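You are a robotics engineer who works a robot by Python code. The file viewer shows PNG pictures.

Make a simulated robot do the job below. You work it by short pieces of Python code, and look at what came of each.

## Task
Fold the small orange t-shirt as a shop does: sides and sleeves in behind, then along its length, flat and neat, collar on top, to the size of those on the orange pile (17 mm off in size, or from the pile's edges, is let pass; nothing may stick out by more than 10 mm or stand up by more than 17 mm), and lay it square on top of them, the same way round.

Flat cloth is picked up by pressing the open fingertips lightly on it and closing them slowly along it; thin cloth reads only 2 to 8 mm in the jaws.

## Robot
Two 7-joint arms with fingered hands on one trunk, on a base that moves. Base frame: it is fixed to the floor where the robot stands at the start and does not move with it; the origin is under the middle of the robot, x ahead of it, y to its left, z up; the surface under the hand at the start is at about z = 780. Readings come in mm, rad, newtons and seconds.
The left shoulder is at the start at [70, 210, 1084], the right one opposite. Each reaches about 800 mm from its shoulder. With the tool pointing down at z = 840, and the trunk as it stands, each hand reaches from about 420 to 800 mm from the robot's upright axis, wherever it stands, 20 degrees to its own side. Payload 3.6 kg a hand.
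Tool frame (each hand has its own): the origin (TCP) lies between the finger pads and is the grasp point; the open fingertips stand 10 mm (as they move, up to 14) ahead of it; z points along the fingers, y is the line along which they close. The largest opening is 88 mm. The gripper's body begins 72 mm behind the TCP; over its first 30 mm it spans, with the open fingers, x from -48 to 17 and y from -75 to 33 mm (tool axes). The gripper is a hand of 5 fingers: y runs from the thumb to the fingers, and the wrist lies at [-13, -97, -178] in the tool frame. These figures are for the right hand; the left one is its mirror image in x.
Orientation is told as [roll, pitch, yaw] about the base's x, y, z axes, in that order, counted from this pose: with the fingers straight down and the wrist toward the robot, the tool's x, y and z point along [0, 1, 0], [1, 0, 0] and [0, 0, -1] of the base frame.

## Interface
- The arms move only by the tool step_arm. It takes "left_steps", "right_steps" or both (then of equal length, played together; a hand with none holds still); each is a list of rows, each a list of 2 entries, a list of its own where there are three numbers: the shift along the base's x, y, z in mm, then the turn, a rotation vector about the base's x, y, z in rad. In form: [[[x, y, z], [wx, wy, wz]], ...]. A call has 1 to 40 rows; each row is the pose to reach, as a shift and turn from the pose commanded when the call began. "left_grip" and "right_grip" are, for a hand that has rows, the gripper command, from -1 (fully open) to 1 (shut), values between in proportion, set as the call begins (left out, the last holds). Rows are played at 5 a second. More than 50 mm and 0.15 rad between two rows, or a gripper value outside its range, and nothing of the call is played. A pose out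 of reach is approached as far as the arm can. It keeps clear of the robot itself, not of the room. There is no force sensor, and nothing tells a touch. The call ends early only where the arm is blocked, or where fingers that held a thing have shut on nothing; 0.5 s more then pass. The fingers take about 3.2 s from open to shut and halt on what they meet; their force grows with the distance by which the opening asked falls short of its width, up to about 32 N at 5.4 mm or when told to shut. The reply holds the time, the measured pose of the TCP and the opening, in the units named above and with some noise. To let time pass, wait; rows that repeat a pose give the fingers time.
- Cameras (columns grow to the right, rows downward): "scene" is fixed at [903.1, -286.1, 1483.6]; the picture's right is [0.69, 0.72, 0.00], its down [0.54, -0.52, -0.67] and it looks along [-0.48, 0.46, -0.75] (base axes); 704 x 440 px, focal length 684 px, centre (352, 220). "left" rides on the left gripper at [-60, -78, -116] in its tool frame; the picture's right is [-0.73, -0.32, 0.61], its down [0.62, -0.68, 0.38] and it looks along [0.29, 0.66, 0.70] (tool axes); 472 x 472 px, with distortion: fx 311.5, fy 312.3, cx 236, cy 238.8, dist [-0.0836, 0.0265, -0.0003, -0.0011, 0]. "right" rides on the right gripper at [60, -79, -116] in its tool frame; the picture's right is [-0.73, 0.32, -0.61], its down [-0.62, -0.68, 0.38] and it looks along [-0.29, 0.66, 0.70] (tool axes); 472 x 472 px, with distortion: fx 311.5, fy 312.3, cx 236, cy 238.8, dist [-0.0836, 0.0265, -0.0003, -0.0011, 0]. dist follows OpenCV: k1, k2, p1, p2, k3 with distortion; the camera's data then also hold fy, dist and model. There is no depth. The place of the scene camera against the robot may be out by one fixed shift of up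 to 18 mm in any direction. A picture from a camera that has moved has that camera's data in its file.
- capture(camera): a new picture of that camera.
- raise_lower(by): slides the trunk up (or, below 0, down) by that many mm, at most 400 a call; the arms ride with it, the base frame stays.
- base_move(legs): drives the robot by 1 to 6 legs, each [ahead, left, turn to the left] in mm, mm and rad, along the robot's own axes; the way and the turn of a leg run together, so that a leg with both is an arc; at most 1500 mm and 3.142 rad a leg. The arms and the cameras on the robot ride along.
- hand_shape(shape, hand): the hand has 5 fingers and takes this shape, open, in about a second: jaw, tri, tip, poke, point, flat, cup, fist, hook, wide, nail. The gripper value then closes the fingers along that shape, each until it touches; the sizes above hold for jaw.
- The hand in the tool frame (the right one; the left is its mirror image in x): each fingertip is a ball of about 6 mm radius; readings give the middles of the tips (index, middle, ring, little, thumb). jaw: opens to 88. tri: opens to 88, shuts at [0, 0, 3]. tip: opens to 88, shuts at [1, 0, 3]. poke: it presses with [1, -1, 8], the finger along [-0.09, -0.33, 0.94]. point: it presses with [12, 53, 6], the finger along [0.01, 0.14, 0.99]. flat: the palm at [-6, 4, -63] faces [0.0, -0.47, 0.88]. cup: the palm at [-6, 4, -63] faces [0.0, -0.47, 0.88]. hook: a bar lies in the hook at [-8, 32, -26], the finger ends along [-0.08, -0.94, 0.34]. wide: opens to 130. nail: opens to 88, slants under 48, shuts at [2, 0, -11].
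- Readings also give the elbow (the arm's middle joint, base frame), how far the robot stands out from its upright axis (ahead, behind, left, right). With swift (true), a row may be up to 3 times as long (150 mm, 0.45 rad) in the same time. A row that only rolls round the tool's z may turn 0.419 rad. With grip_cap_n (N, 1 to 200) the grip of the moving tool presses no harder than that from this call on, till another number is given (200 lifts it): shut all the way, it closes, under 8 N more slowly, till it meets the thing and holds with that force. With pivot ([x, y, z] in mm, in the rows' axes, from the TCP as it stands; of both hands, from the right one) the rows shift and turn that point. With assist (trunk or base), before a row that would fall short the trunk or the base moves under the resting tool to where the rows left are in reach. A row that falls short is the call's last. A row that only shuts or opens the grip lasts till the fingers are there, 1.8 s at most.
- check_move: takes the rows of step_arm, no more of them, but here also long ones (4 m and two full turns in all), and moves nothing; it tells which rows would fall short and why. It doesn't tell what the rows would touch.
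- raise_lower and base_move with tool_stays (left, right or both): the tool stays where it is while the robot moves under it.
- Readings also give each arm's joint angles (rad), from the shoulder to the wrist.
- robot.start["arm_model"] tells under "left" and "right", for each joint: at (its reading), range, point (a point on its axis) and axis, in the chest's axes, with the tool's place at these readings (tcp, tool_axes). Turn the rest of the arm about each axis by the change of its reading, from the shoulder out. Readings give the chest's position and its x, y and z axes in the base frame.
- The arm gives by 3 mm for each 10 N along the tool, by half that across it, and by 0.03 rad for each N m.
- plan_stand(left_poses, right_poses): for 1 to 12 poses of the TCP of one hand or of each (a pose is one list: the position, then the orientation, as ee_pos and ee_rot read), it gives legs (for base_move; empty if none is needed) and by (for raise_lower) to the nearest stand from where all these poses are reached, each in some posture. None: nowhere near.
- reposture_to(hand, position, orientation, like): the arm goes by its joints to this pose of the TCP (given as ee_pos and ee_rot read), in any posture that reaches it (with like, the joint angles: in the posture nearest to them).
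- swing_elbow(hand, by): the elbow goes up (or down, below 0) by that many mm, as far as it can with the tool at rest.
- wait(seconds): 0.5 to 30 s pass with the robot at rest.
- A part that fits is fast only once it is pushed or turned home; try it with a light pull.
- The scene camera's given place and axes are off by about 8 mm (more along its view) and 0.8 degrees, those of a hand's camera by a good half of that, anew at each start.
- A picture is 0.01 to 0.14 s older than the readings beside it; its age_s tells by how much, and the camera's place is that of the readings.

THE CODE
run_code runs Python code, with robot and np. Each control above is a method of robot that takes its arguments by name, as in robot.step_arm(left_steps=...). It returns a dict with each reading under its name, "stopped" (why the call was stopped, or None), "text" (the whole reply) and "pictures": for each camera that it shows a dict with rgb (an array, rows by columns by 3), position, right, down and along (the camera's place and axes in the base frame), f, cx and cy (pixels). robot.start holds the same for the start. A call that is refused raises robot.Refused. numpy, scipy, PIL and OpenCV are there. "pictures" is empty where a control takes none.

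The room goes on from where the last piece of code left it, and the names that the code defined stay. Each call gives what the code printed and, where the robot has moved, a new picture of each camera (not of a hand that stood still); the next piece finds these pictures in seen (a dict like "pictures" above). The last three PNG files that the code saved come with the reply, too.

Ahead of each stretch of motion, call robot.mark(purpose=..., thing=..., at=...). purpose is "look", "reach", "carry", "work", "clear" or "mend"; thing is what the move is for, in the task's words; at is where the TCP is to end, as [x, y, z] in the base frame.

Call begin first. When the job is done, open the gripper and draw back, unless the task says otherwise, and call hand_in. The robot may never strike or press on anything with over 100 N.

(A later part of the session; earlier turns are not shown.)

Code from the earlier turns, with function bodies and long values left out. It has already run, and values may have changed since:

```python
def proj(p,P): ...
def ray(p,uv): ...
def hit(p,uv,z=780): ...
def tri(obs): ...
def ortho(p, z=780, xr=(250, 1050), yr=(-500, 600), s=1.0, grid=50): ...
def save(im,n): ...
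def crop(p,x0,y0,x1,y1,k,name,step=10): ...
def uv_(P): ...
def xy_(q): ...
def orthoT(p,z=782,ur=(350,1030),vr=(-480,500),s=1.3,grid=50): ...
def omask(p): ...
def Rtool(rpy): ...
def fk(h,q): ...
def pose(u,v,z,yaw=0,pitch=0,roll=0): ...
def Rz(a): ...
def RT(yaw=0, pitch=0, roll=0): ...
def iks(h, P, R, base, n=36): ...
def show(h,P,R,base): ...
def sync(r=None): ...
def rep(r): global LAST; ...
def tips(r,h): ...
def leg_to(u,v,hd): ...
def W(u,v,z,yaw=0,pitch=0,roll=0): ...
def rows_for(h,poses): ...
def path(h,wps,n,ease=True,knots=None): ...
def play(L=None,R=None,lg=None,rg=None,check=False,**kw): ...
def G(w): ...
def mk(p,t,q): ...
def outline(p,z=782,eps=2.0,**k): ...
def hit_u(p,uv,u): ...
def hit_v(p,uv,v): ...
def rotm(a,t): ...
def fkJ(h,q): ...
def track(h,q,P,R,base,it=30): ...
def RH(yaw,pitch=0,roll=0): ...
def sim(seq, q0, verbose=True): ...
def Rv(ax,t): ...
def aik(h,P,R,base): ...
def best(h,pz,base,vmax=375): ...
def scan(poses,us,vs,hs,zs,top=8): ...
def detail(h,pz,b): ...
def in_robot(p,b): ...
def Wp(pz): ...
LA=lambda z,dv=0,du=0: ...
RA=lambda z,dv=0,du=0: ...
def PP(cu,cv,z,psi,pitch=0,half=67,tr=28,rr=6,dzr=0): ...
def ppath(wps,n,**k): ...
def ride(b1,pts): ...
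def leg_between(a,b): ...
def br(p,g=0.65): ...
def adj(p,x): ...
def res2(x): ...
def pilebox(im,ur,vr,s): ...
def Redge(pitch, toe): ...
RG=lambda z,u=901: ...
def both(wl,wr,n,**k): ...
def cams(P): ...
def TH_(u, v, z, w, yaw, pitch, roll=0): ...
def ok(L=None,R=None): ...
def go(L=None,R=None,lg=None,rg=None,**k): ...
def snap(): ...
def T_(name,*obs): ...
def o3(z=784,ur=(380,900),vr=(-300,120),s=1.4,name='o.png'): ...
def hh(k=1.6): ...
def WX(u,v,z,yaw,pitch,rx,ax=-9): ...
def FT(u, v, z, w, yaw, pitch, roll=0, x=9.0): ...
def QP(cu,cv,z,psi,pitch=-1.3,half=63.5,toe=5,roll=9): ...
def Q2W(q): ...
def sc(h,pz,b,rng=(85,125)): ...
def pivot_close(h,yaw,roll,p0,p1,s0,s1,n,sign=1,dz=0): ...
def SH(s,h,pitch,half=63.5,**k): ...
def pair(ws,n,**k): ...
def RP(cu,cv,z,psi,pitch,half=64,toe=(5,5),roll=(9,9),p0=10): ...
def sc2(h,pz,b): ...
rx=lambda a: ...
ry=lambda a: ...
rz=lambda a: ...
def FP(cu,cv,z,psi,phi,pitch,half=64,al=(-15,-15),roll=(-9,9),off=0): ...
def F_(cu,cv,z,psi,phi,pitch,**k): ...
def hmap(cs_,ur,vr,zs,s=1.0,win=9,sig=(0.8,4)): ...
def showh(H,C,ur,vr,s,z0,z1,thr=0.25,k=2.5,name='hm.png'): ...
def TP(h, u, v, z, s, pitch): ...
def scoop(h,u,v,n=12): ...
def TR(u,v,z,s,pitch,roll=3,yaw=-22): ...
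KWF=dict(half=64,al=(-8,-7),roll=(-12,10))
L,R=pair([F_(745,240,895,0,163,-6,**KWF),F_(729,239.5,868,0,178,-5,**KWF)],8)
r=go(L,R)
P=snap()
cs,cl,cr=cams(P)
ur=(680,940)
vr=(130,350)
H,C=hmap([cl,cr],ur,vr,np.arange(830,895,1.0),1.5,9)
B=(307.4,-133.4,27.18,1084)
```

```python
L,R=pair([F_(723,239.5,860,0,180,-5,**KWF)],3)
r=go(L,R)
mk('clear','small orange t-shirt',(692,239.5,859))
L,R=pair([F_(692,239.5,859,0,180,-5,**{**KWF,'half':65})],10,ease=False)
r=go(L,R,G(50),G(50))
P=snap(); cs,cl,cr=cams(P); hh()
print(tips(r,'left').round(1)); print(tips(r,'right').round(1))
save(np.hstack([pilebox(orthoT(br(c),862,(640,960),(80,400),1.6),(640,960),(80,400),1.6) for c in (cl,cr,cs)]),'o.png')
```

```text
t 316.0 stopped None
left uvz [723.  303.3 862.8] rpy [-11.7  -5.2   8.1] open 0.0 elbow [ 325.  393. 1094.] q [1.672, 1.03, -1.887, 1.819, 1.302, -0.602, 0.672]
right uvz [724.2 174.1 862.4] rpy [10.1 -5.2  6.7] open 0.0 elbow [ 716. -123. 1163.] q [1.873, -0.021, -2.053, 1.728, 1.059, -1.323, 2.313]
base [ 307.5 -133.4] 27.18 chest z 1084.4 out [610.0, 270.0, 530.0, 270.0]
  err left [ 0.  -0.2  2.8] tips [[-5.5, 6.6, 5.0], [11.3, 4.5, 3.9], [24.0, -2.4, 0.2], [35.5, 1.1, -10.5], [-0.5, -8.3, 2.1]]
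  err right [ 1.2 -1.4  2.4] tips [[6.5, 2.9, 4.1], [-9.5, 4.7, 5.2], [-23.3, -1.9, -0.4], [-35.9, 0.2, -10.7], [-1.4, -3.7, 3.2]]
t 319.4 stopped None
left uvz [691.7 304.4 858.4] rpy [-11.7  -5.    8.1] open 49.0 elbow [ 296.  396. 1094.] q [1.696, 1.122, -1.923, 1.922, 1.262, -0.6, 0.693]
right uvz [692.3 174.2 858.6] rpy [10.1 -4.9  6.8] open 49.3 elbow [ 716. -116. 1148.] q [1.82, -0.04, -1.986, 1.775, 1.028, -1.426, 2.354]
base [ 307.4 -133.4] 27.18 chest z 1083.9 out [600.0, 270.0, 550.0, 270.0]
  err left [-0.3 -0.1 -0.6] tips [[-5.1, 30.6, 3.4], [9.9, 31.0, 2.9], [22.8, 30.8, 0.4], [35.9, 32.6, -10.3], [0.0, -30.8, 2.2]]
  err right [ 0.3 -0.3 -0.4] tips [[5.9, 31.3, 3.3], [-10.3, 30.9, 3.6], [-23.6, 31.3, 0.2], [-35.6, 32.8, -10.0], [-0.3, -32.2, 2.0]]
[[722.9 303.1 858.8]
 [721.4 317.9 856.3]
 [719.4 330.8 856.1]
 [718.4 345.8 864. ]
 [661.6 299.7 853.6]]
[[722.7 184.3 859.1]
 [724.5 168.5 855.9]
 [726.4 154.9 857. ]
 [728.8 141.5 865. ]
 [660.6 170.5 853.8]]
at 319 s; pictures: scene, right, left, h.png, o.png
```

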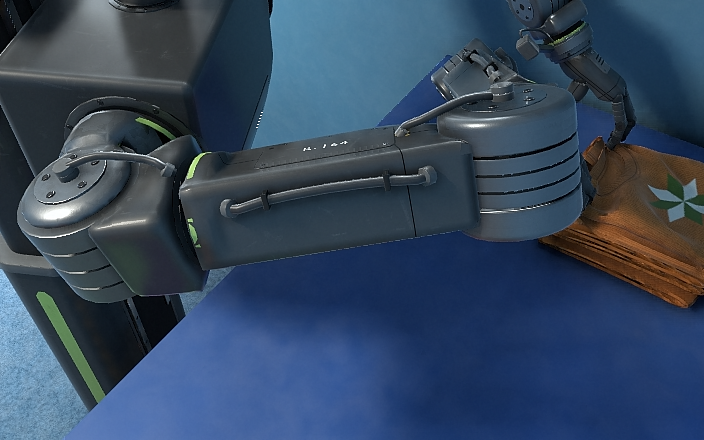

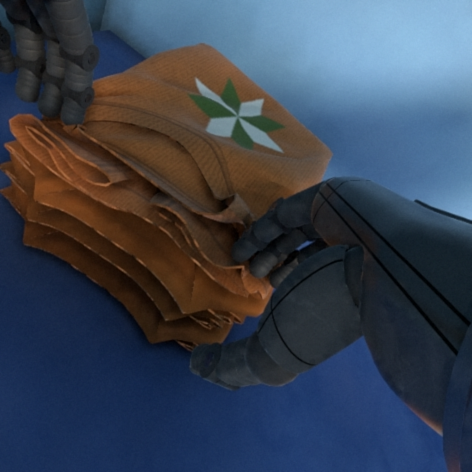

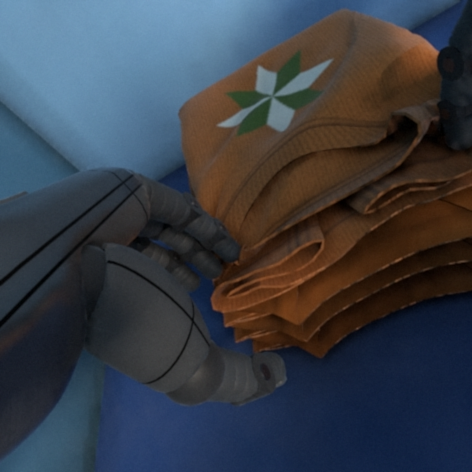

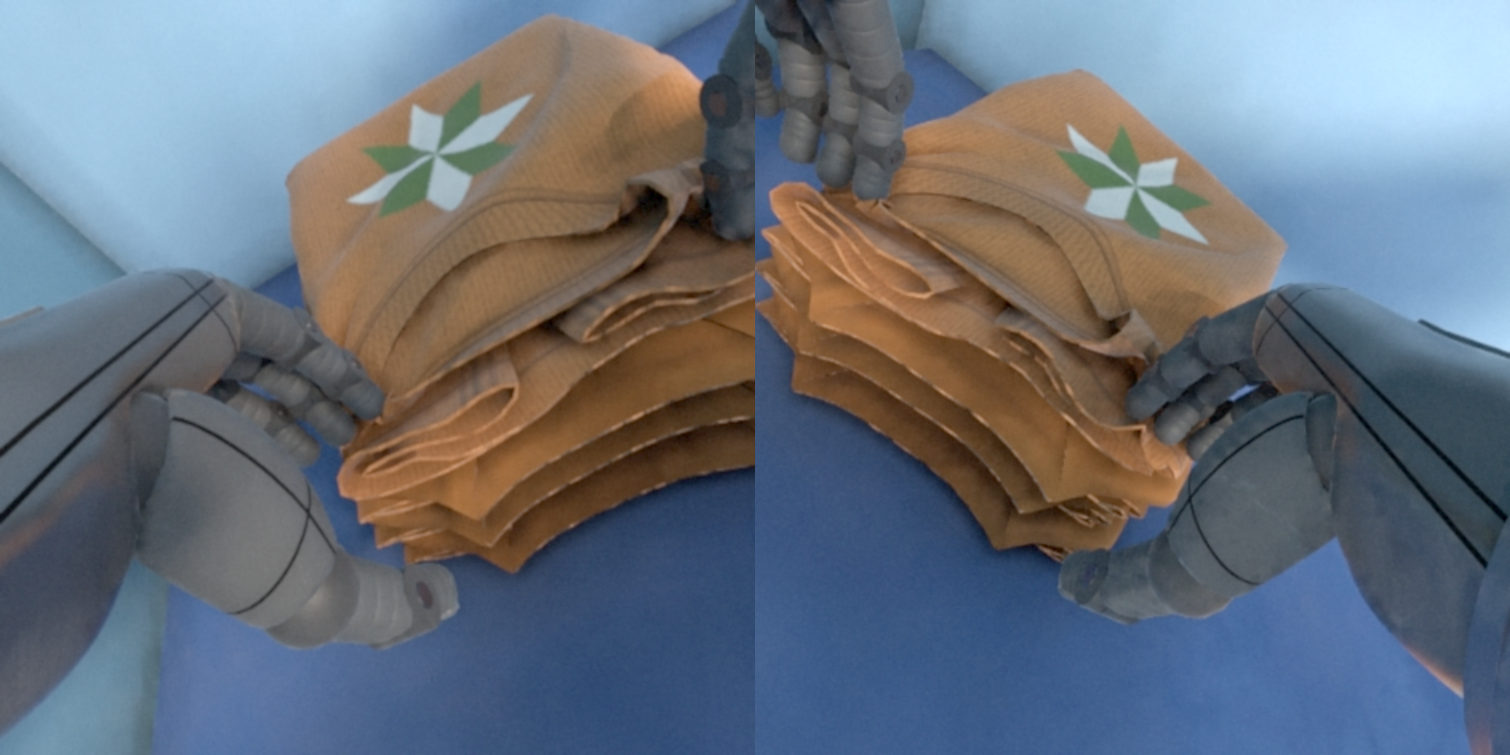

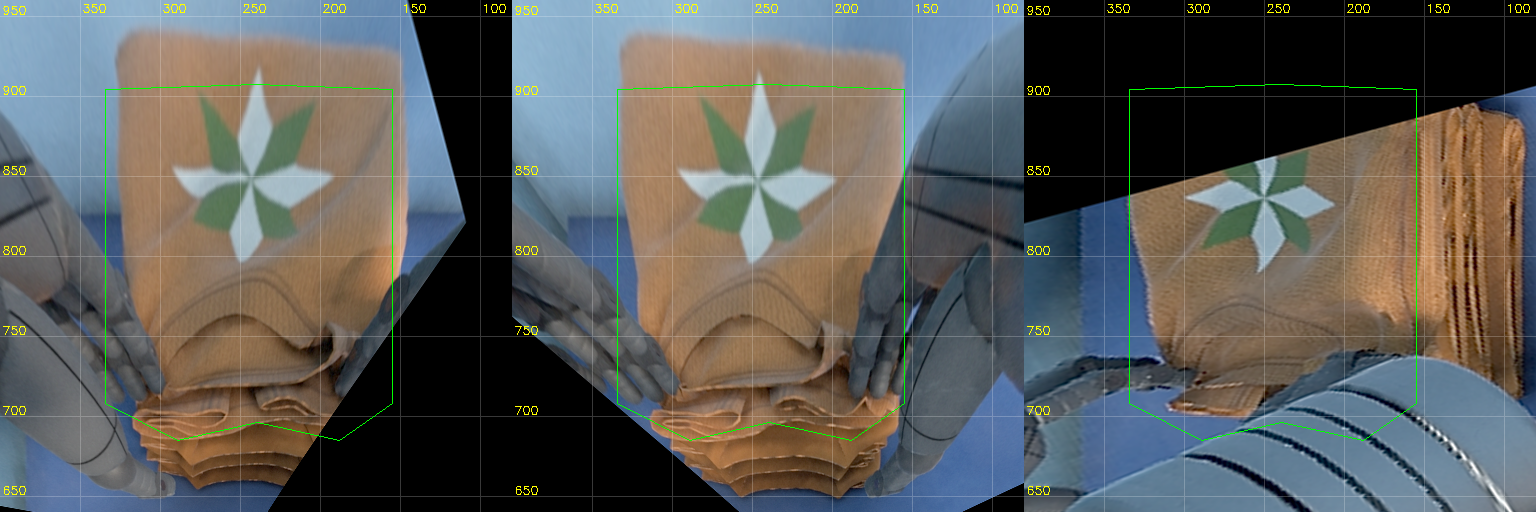

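```python
crop(br(cl),160,70,472,382,3.2,'a.png'); crop(br(cr),0,40,340,380,3,'b.png')
ur=(680,940);vr=(130,350)
H,C=hmap([cl,cr],ur,vr,np.arange(830,895,1.0),1.5,7); showh(H,C,ur,vr,1.5,835,885)
```

```text
at 319 s; pictures: a.png, b.png, hm.png
```

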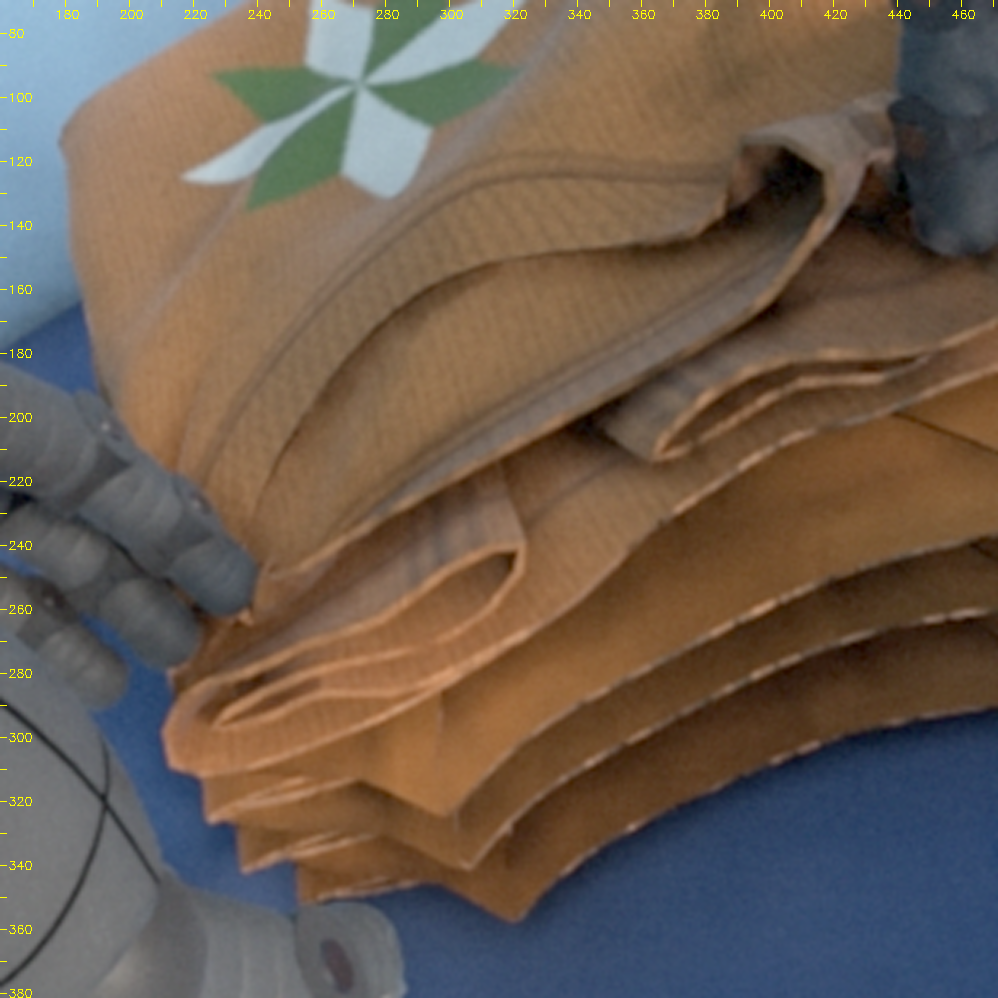

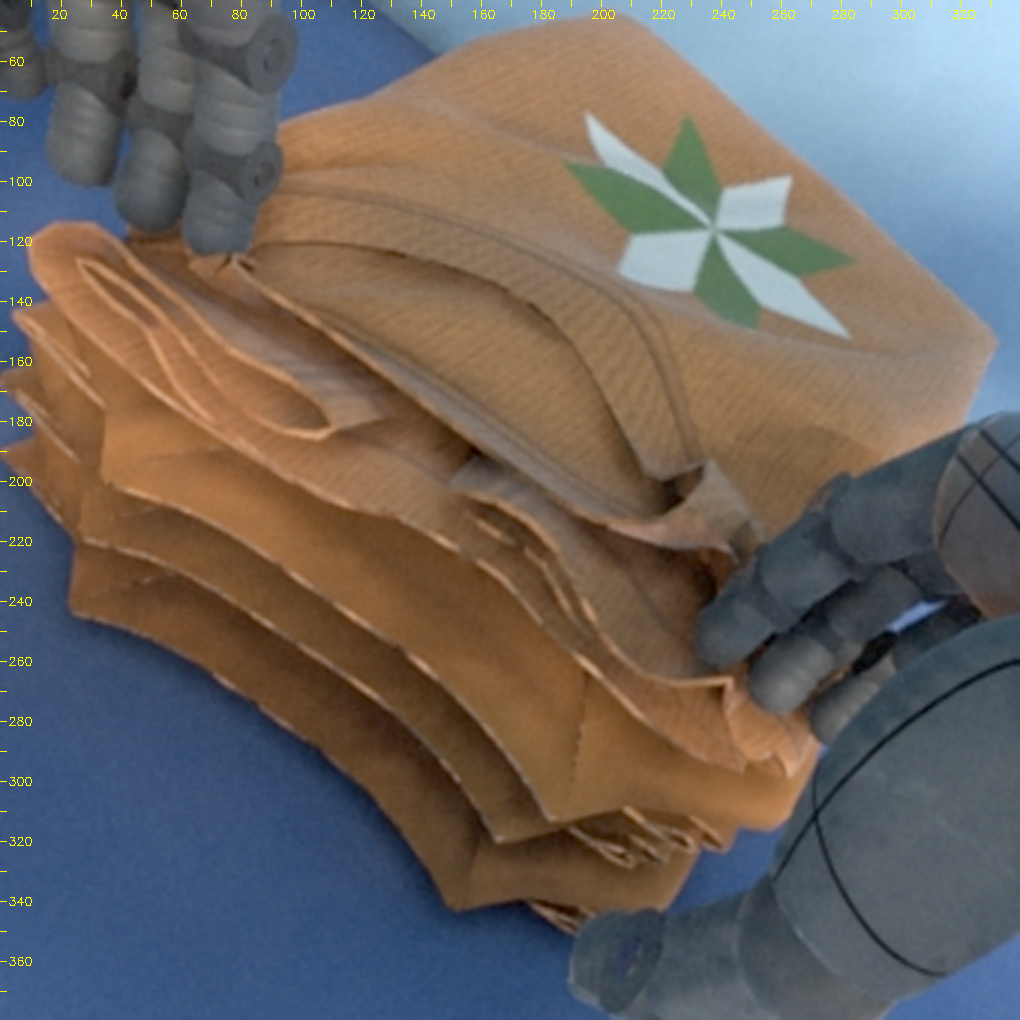

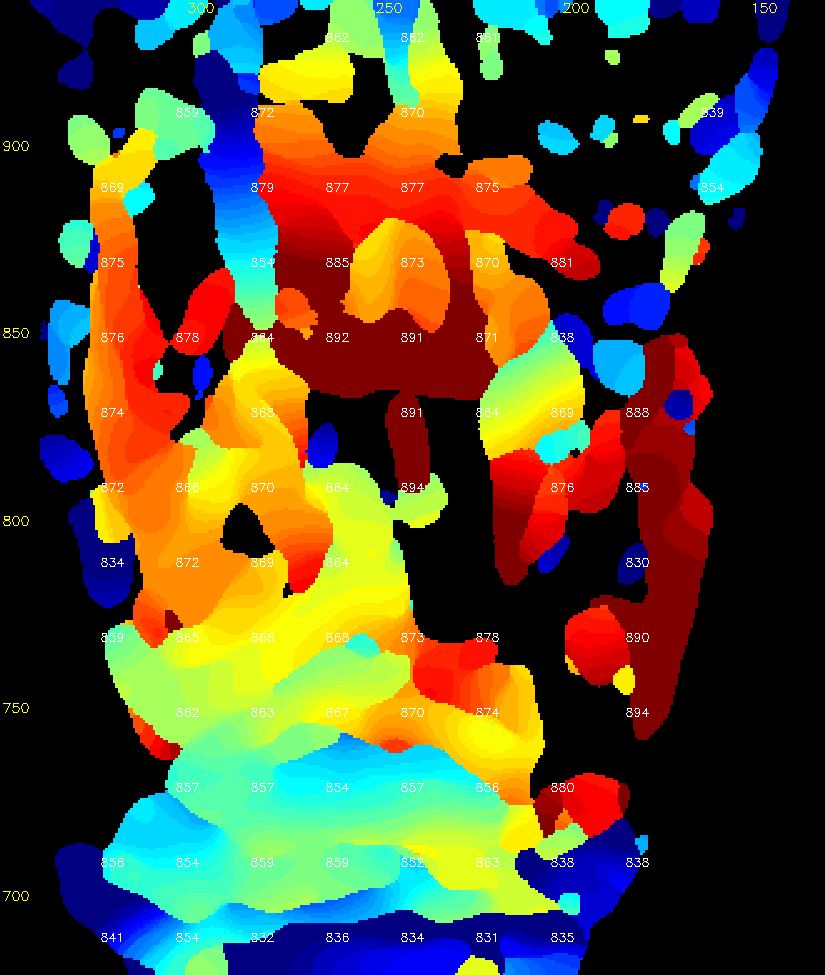

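```python
mk('clear','small orange t-shirt',(705,239.5,935))
L,R=pair([F_(688,239.5,885,0,180,-4,**{**KWF,'half':66}),F_(705,239.5,935,0,180,0,**{**KWF,'half':68})],7)
r=go(L,R,G(20),G(20))
P=snap(); cs,cl,cr=cams(P); hh()
save(np.hstack([pilebox(orthoT(br(c),862,(640,960),(80,400),1.6),(640,960),(80,400),1.6) for c in (cl,cr,cs)]),'o.png')
H,C=hmap([cl,cr],ur,vr,np.arange(830,895,1.0),1.5,7); showh(H,C,ur,vr,1.5,835,885)
```

```text
t 321.3 stopped None
left uvz [705.5 307.3 934.4] rpy [-12.    0.    8.1] open 20.2 elbow [ 313.  391. 1124.] q [1.848, 1.056, -1.85, 1.829, 1.564, -0.838, 0.541]
right uvz [705.4 171.  934.6] rpy [10.   0.1  6.9] open 18.0 elbow [ 695. -139. 1230.] q [2.11, -0.003, -2.016, 1.759, 1.37, -1.236, 2.213]
base [ 307.4 -133.4] 27.18 chest z 1083.4 out [610.0, 270.0, 540.0, 270.0]
  err left [ 0.5 -0.2 -0.6] tips [[-4.9, 16.4, 2.8], [8.7, 15.1, 3.0], [22.5, 16.9, -0.4], [35.2, 18.6, -10.5], [0.6, -17.1, 2.0]]
  err right [ 0.4 -0.5 -0.4] tips [[5.0, 15.7, 4.0], [-9.9, 16.5, 3.0], [-23.1, 17.3, 0.0], [-35.6, 18.6, -10.2], [0.3, -15.9, 2.3]]
at 321 s; pictures: scene, right, left, h.png, o.png, hm.png
```

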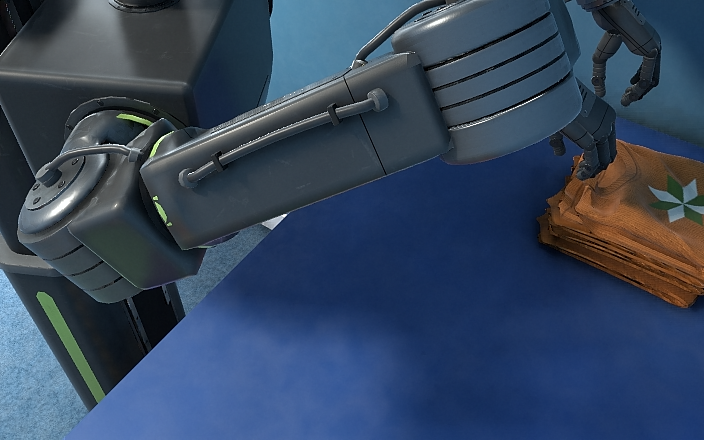

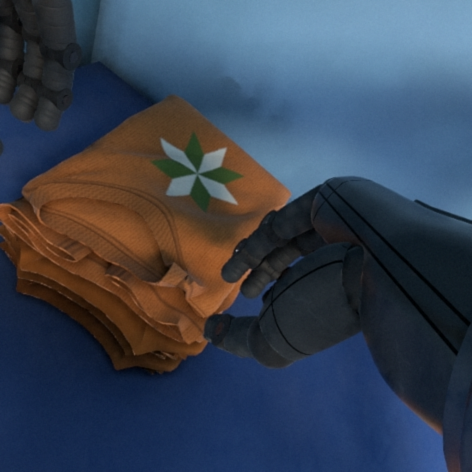

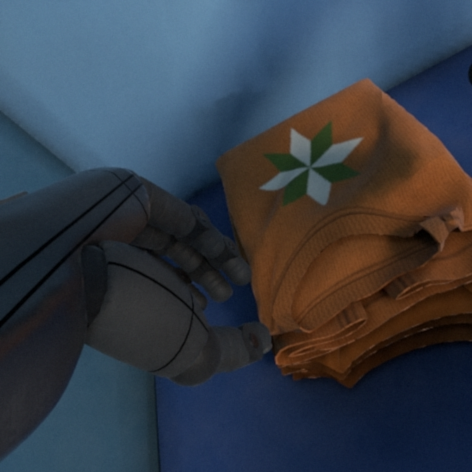

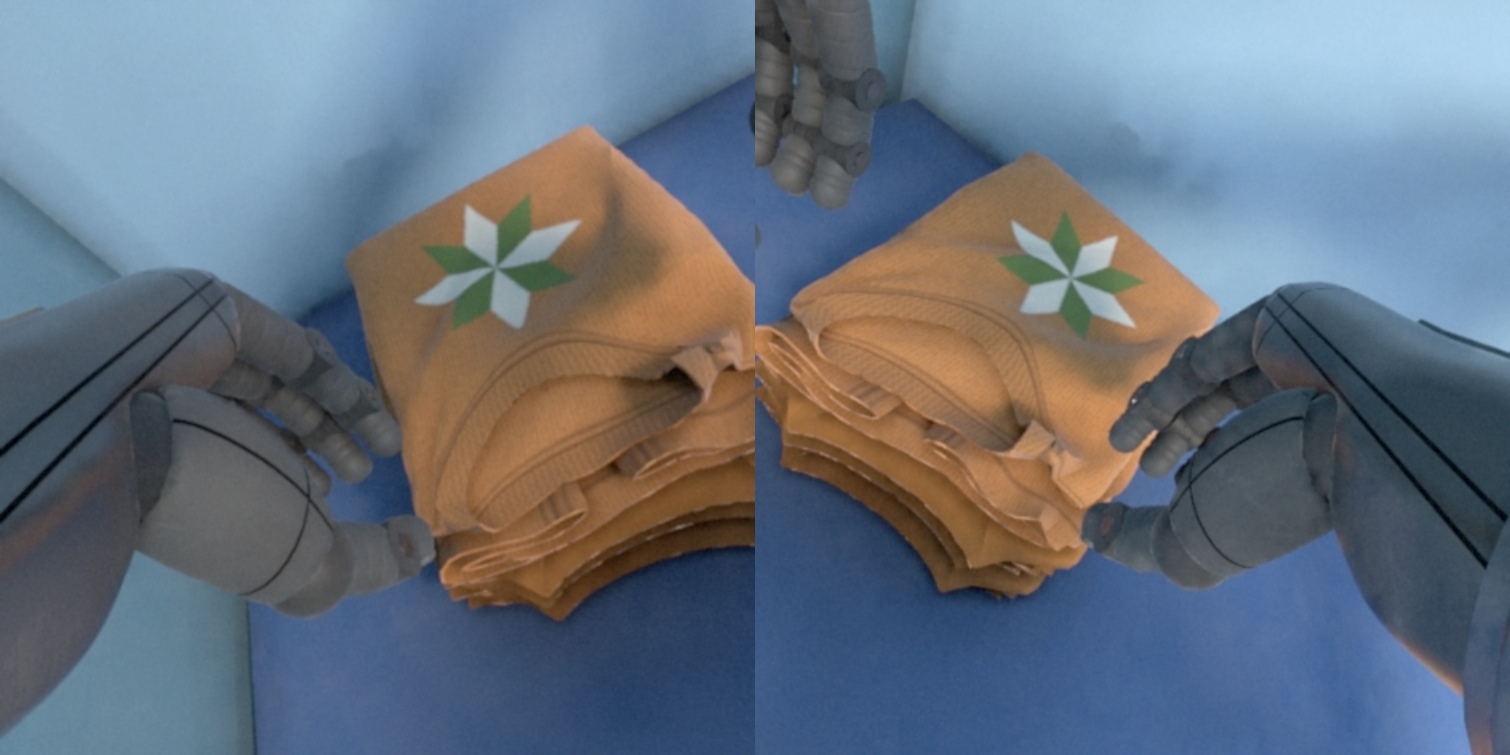

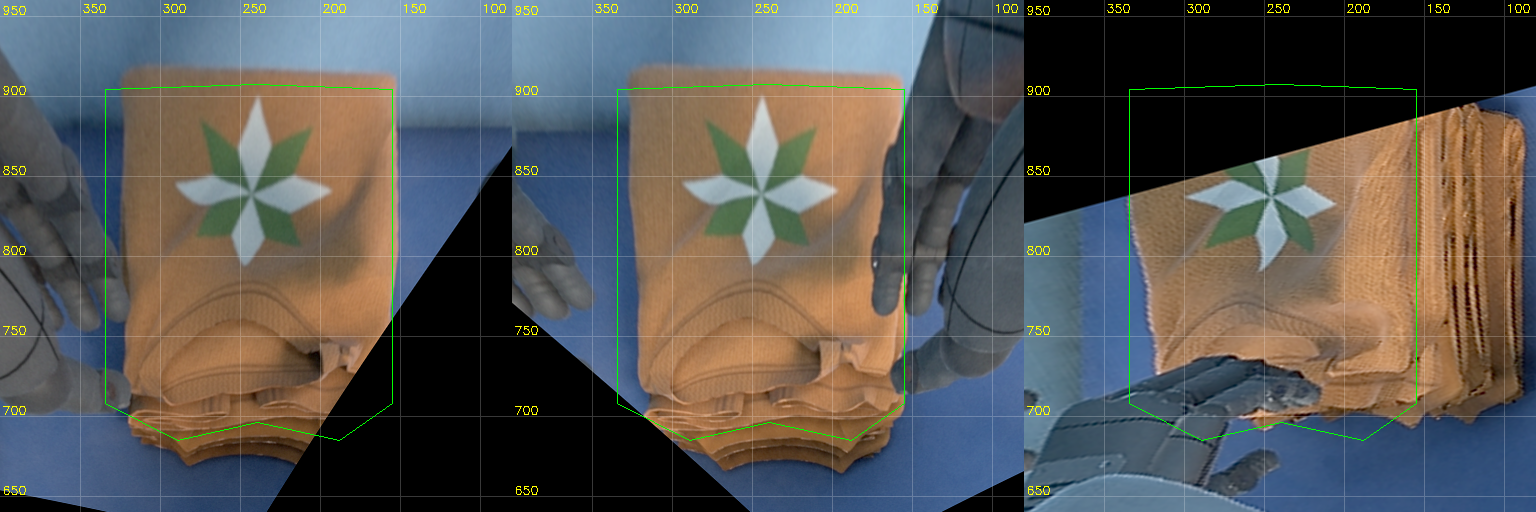

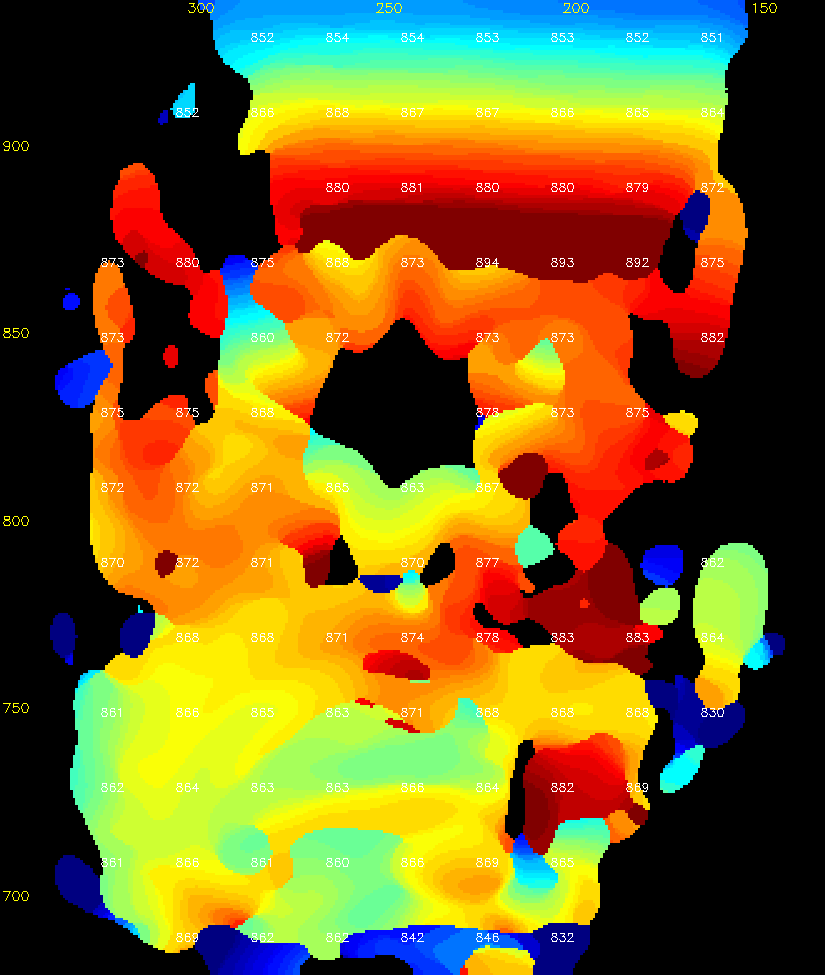

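```python
crop(br(cl),240,180,472,400,4.4,'a.png'); crop(br(cr),0,150,250,380,4.2,'b.png'); crop(br(cs),530,120,704,320,5,'c.png')
```

```text
at 321 s; pictures: a.png, b.png, c.png
```

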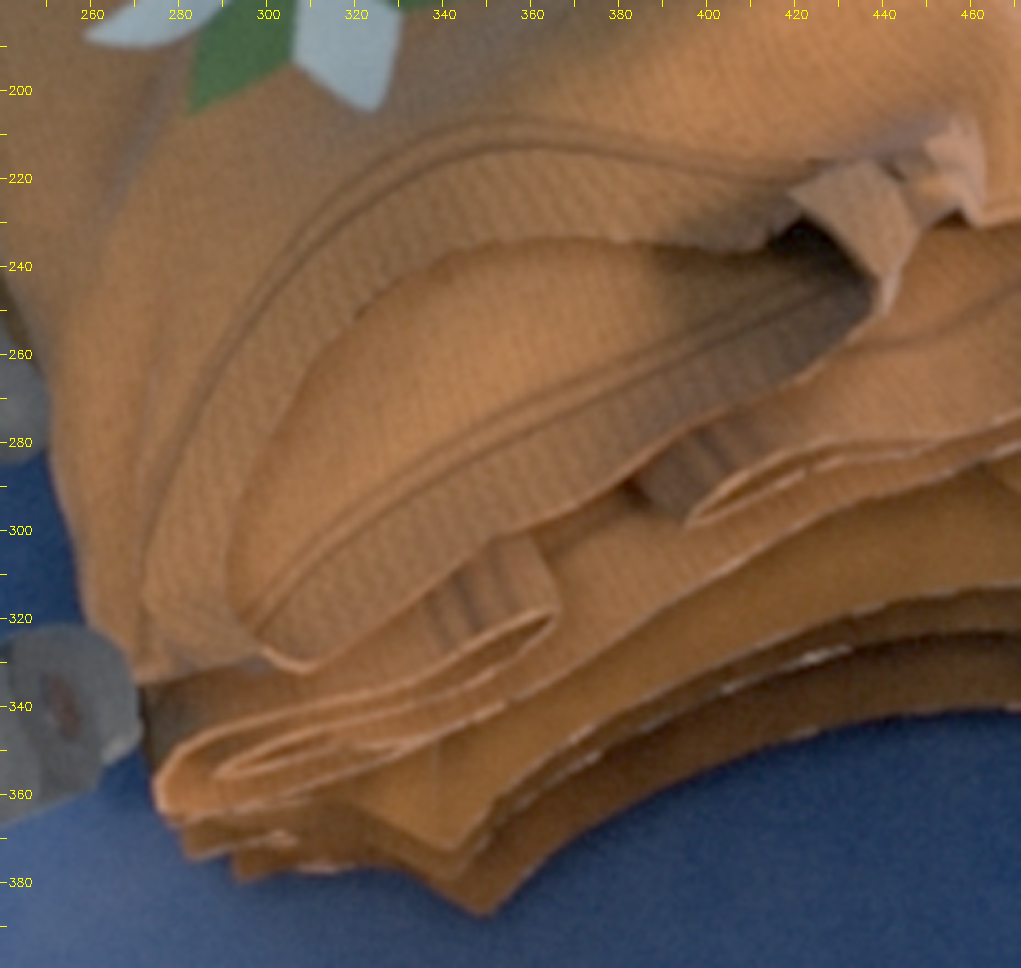

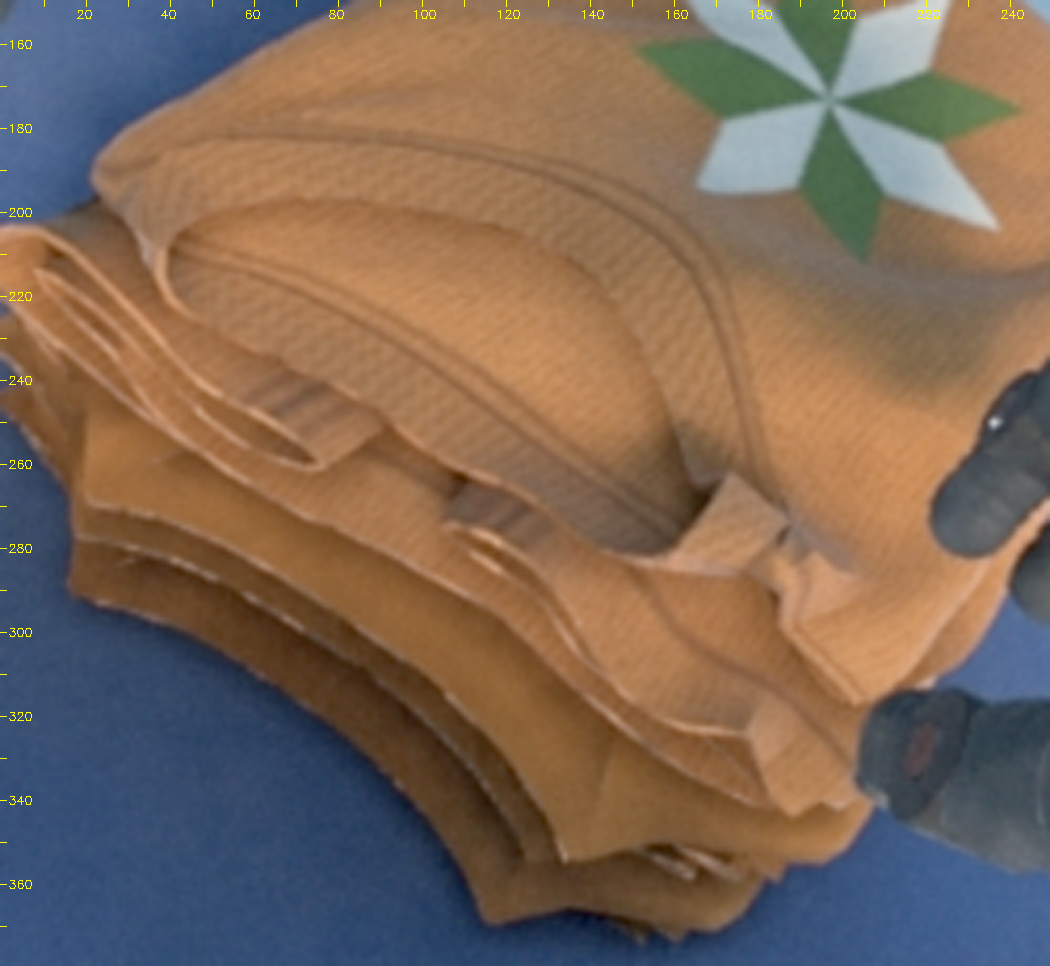

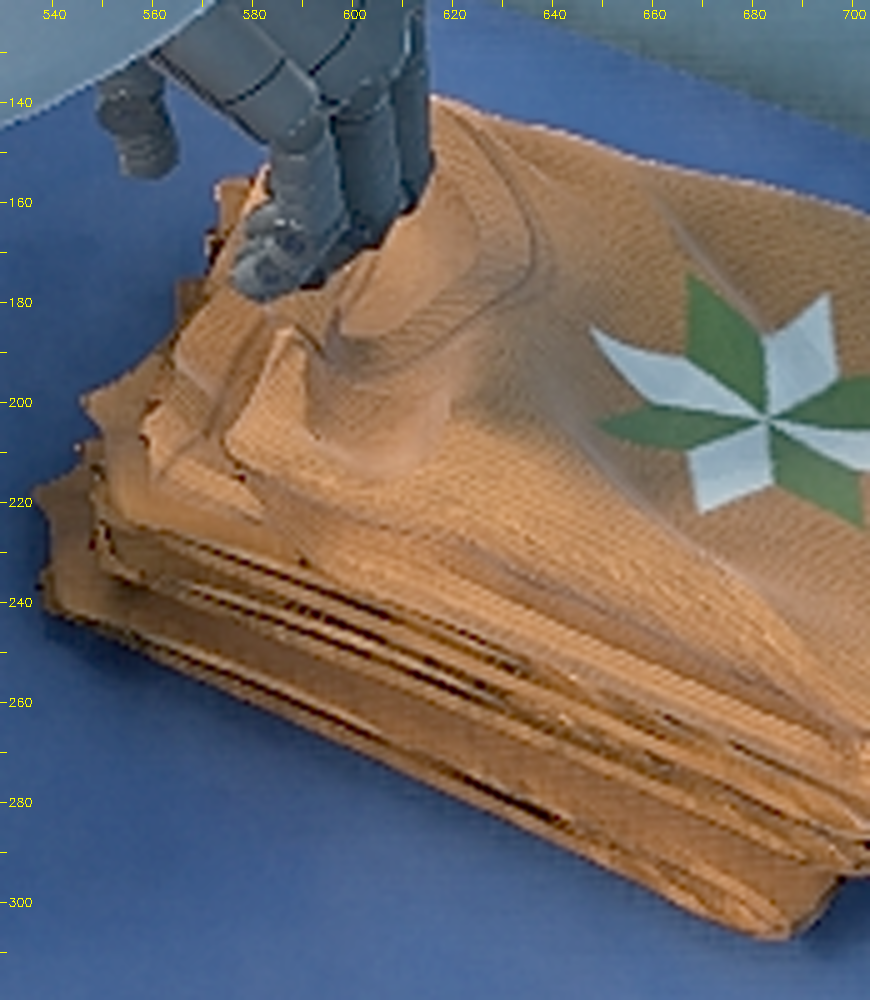

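```python
T_('curl tip',(cl,(419,223)),(cr,(172,262)))
T_('curl c2',(cl,(436,216)),(cr,(186,271)))
T_('curl c3',(cl,(447,232)),(cr,(177,286)))
T_('curl base',(cl,(440,251)),(cr,(158,284)))
T_('curl c4',(cl,(458,208)),(cr,(202,285)))
T_('curl c5',(cl,(461,229)),(cr,(188,302)))
T_('L shoulder',(cl,(270,334)),(cr,(22,194)))
T_('L junction',(cl,(306,332)),(cr,(42,222)))
T_('L flap tip',(cl,(365,318)),(cr,(75,260)))
T_('R flap tip',(cl,(395,298)),(cr,(105,274)))
T_('L flap inner',(cl,(289,354)),(cr,(8,214)))
T_('star c',(cl,(309.5,167)),(cr,(197,173.5)))
T_('corner L',(cl,(216,163)),(cr,(172,95)))
T_('corner R',(cl,(367,79)),(cr,(291,194)))
for z in (850,858,866): print(z,'R shoulder',uv_(hit(cr,np.array([[204,317.],[188,343],[180,316],[120,297]]),z)).round(0).tolist(),'L hem',uv_(hit(cl,np.array([[276,362.],[350,342]]),z)).round(0).tolist())
T_('R shoulder sc',(cr,(204,317)),(cs,(574.5,208)))
T_('R hem sc',(cr,(188,343)),(cs,(557.5,206)))
```

```text
curl tip [732.  208.1 885.8] [[0.2, 0.6], [0.4, -0.4]]
curl c2 [733.5 197.2 883.7] [[-0.2, -0.7], [-0.5, 0.4]]
curl c3 [724.8 195.6 876.6] [[-0.0, -0.2], [-0.1, 0.1]]
curl base [714.7 206.3 880.7] [[-0.3, -1.1], [-0.8, 0.6]]
curl c4 [735.6 182.5 878.3] [[-0.3, -1.3], [-0.8, 0.7]]
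curl c5 [730.6 181.5 858.7] [[0.3, 0.8], [0.6, -0.5]]
L shoulder [719.2 320.9 852.7] [[-0.0, -0.1], [-0.1, 0.0]]
L junction [712.5 296.7 850.8] [[-0.2, -1.1], [-1.0, 0.5]]
L flap tip [702.5 258.4 860.9] [[0.0, -0.0], [-0.0, -0.0]]
R flap tip [706.1 237.6 863.6] [[-0.1, -0.5], [-0.4, 0.3]]
L flap inner [699.6 310.6 859. ] [[0.0, 0.0], [-0.0, -0.1]]
star c [833.8 243.4 866.7] [[0.0, -0.0], [-0.0, -0.0]]
corner L [898.4 320.7 870.7] [[-0.2, -0.4], [-0.3, 0.2]]
corner R [899.3 158.2 869.5] [[0.0, -0.0], [-0.0, -0.0]]
850 R shoulder [[733.0, 164.0, 850.0], [709.0, 164.0, 850.0], [722.0, 180.0, 850.0], [706.0, 221.0, 850.0]] L hem [[700.0, 323.0, 850.0], [696.0, 273.0, 850.0]]
858 R shoulder [[729.0, 166.0, 858.0], [706.0, 165.0, 858.0], [718.0, 181.0, 858.0], [703.0, 221.0, 858.0]] L hem [[698.0, 321.0, 858.0], [693.0, 272.0, 858.0]]
866 R shoulder [[724.0, 167.0, 866.0], [702.0, 167.0, 866.0], [714.0, 181.0, 866.0], [699.0, 220.0, 866.0]] L hem [[696.0, 318.0, 866.0], [691.0, 272.0, 866.0]]
R shoulder sc [727.9 165.9 859.5] [[-0.0, -0.1], [-0.0, -0.0]]
R hem sc [707.9 164.4 852.5] [[-0.0, 0.1], [0.0, -0.0]]
at 321 s; pictures: none, as the robot has not moved
```

```python
mk('reach','collar of the small orange t-shirt',(728,198,879))
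R=path('right',[W(726,195,905,3,-1,9),W(728,198,879,3,-1,8)],7)
r=go(None,R,None,G(30))
P=snap(); cs,cl,cr=cams(P); hh()
print(tips(r,'right').round(1))
```

```text
t 323.1 stopped None
left uvz [705.1 306.9 934.7] rpy [-12.    0.    8.1] open 20.4 elbow [ 313.  391. 1125.] q [1.848, 1.058, -1.85, 1.833, 1.559, -0.836, 0.546]
right uvz [727.8 198.1 879. ] rpy [ 8.1 -1.1  3. ] open 29.4 elbow [ 709. -110. 1155.] q [1.84, -0.066, -1.96, 1.55, 1.185, -1.375, 2.173]
base [ 307.4 -133.4] 27.18 chest z 1084.6 out [600.0, 270.0, 540.0, 270.0]
  err left [ 0.1 -0.6 -0.3] tips [[-4.9, 16.4, 2.8], [8.7, 15.1, 3.0], [22.5, 16.9, -0.4], [35.2, 18.6, -10.5], [0.6, -17.1, 2.0]]
  err right [-0.2  0.1  0. ] tips [[5.5, 21.0, 3.7], [-10.2, 20.9, 3.4], [-22.7, 20.7, -0.2], [-36.0, 22.8, -10.5], [0.1, -21.8, 2.0]]
[[748.5 205.2 876.5]
 [749.3 189.6 874.6]
 [749.7 176.7 876.4]
 [752.4 162.2 884.8]
 [706.1 197.3 876.6]]
at 323 s; pictures: scene, right, h.png
```

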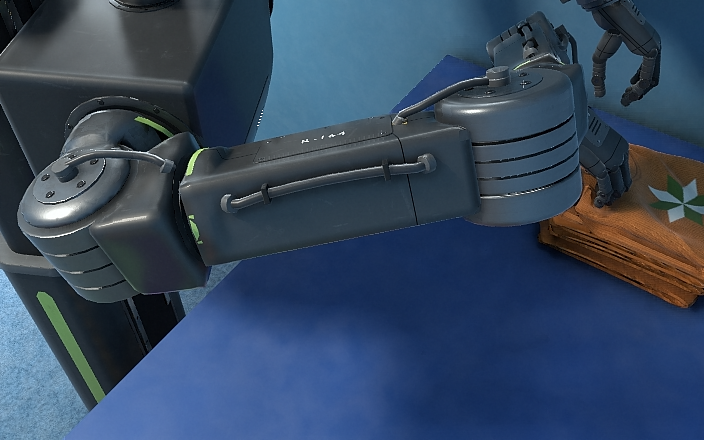

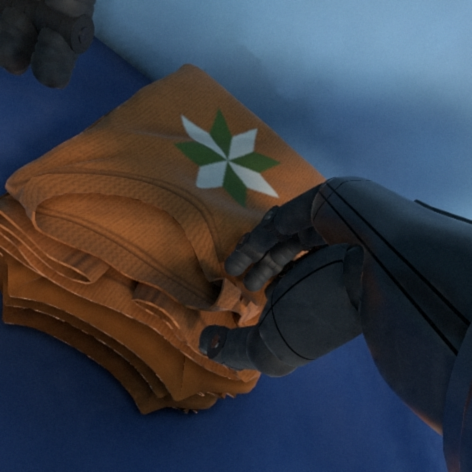

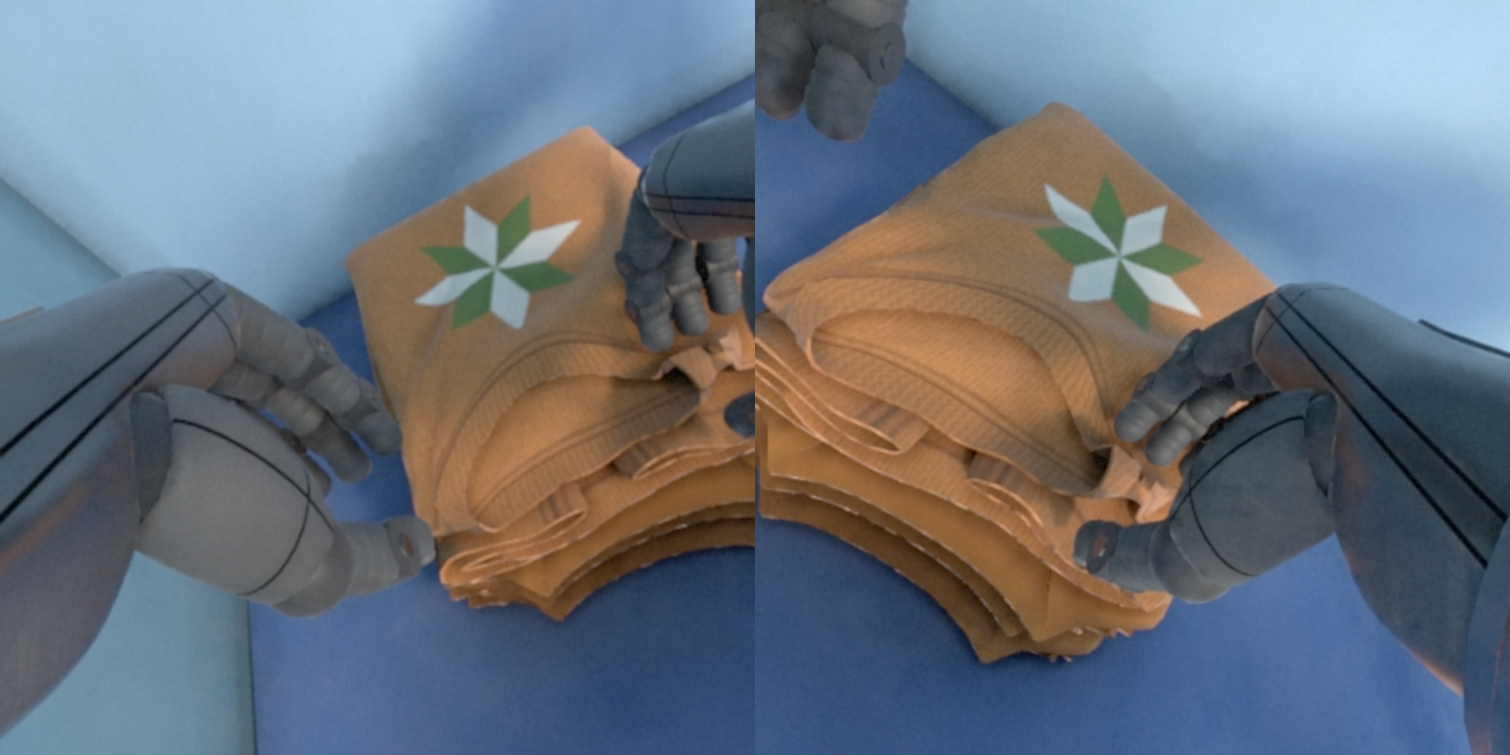

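```python
R=path('right',[W(721,198,877.5,3,-1,8)],6,ease=False); R=R+[R[-1]]
r=go(None,R,None,1)
P=snap(); cs,cl,cr=cams(P); hh()
print(tips(r,'right').round(1))
```

```text
t 325.0 stopped None
left uvz [705.  306.9 934.5] rpy [-12.    0.    8.1] open 20.4 elbow [ 313.  391. 1125.] q [1.848, 1.058, -1.85, 1.833, 1.559, -0.836, 0.546]
right uvz [721.  197.7 877.3] rpy [ 8.1 -1.1  3.1] open 0.0 elbow [ 711. -109. 1148.] q [1.813, -0.065, -1.932, 1.564, 1.157, -1.41, 2.182]
base [ 307.4 -133.4] 27.18 chest z 1084.4 out [600.0, 270.0, 540.0, 270.0]
  err left [-0.  -0.6 -0.5] tips [[-4.9, 16.4, 2.8], [8.7, 15.1, 3.0], [22.5, 16.9, -0.4], [35.2, 18.6, -10.5], [0.6, -17.1, 2.0]]
  err right [-0.  -0.3 -0.2] tips [[5.9, 2.0, 3.0], [-9.7, -1.0, 4.8], [-22.9, -1.5, 0.7], [-36.5, 0.0, -10.9], [-1.2, -5.1, 3.3]]
[[722.7 204.  875.2]
 [720.6 188.7 871.2]
 [720.8 175.  873.4]
 [722.9 160.  883. ]
 [716.  196.7 873.8]]
at 325 s; pictures: scene, right, h.png
```

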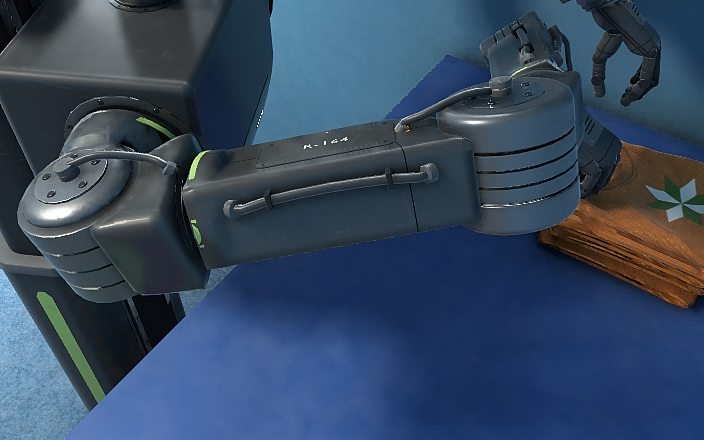

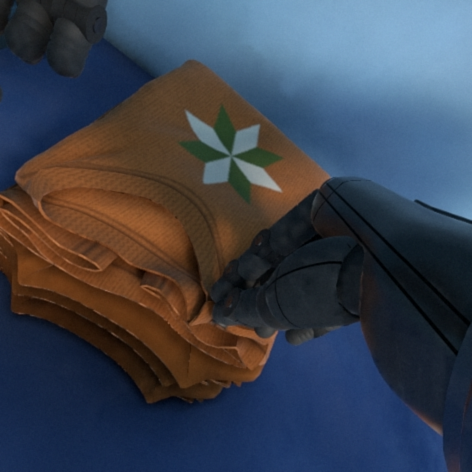

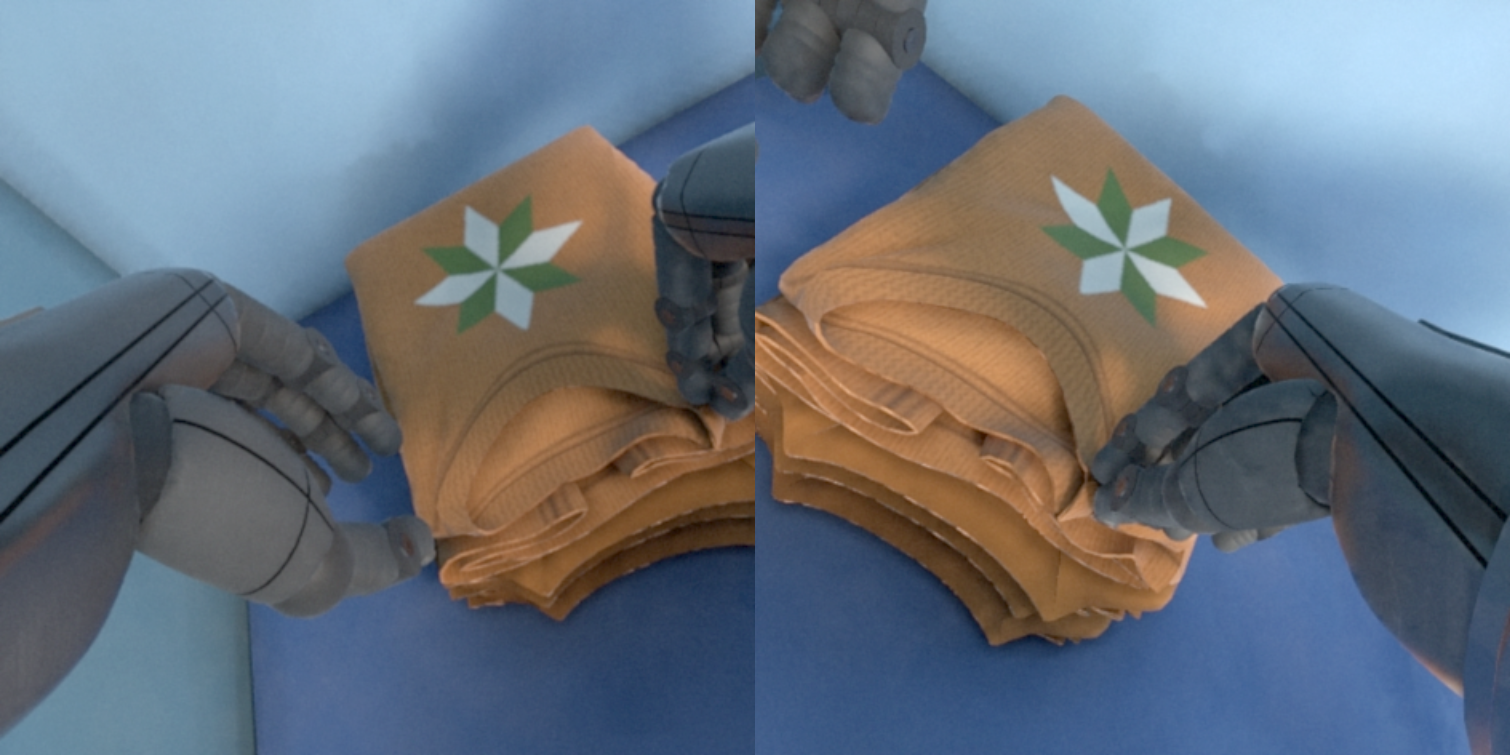

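```python
P0=P; cl0=cl; cr0=cr
mk('work','collar of the small orange t-shirt',(707,194,884))
R=path('right',[W(707,194,884,3,-1,8)],4)
r=go(None,R)
P=snap(); cs,cl,cr=cams(P); hh()
save(np.hstack([pilebox(orthoT(br(c),862,(640,960),(80,400),1.6),(640,960),(80,400),1.6) for c in (cl0,cl,cr)]),'o.png')
```

```text
t 326.4 stopped None
left uvz [705.1 306.8 934.5] rpy [-11.9   0.    8.1] open 20.4 elbow [ 313.  391. 1125.] q [1.848, 1.058, -1.85, 1.833, 1.559, -0.836, 0.546]
right uvz [707.5 193.3 883.9] rpy [ 8.1 -1.2  3.1] open 0.0 elbow [ 707. -108. 1159.] q [1.855, -0.073, -1.939, 1.609, 1.192, -1.415, 2.224]
base [ 307.4 -133.4] 27.18 chest z 1084.2 out [600.0, 270.0, 540.0, 270.0]
  err left [ 0.1 -0.7 -0.5] tips [[-4.9, 16.4, 2.8], [8.7, 15.1, 3.0], [22.5, 16.9, -0.4], [35.2, 18.6, -10.5], [0.6, -17.1, 2.0]]
  err right [ 0.5 -0.7 -0.1] tips [[5.3, 2.9, 4.3], [-10.1, 1.2, 4.3], [-22.4, 1.1, 0.1], [-36.1, 1.6, -10.3], [-1.4, 3.7, 0.2]]
at 326 s; pictures: scene, right, h.png, o.png
```

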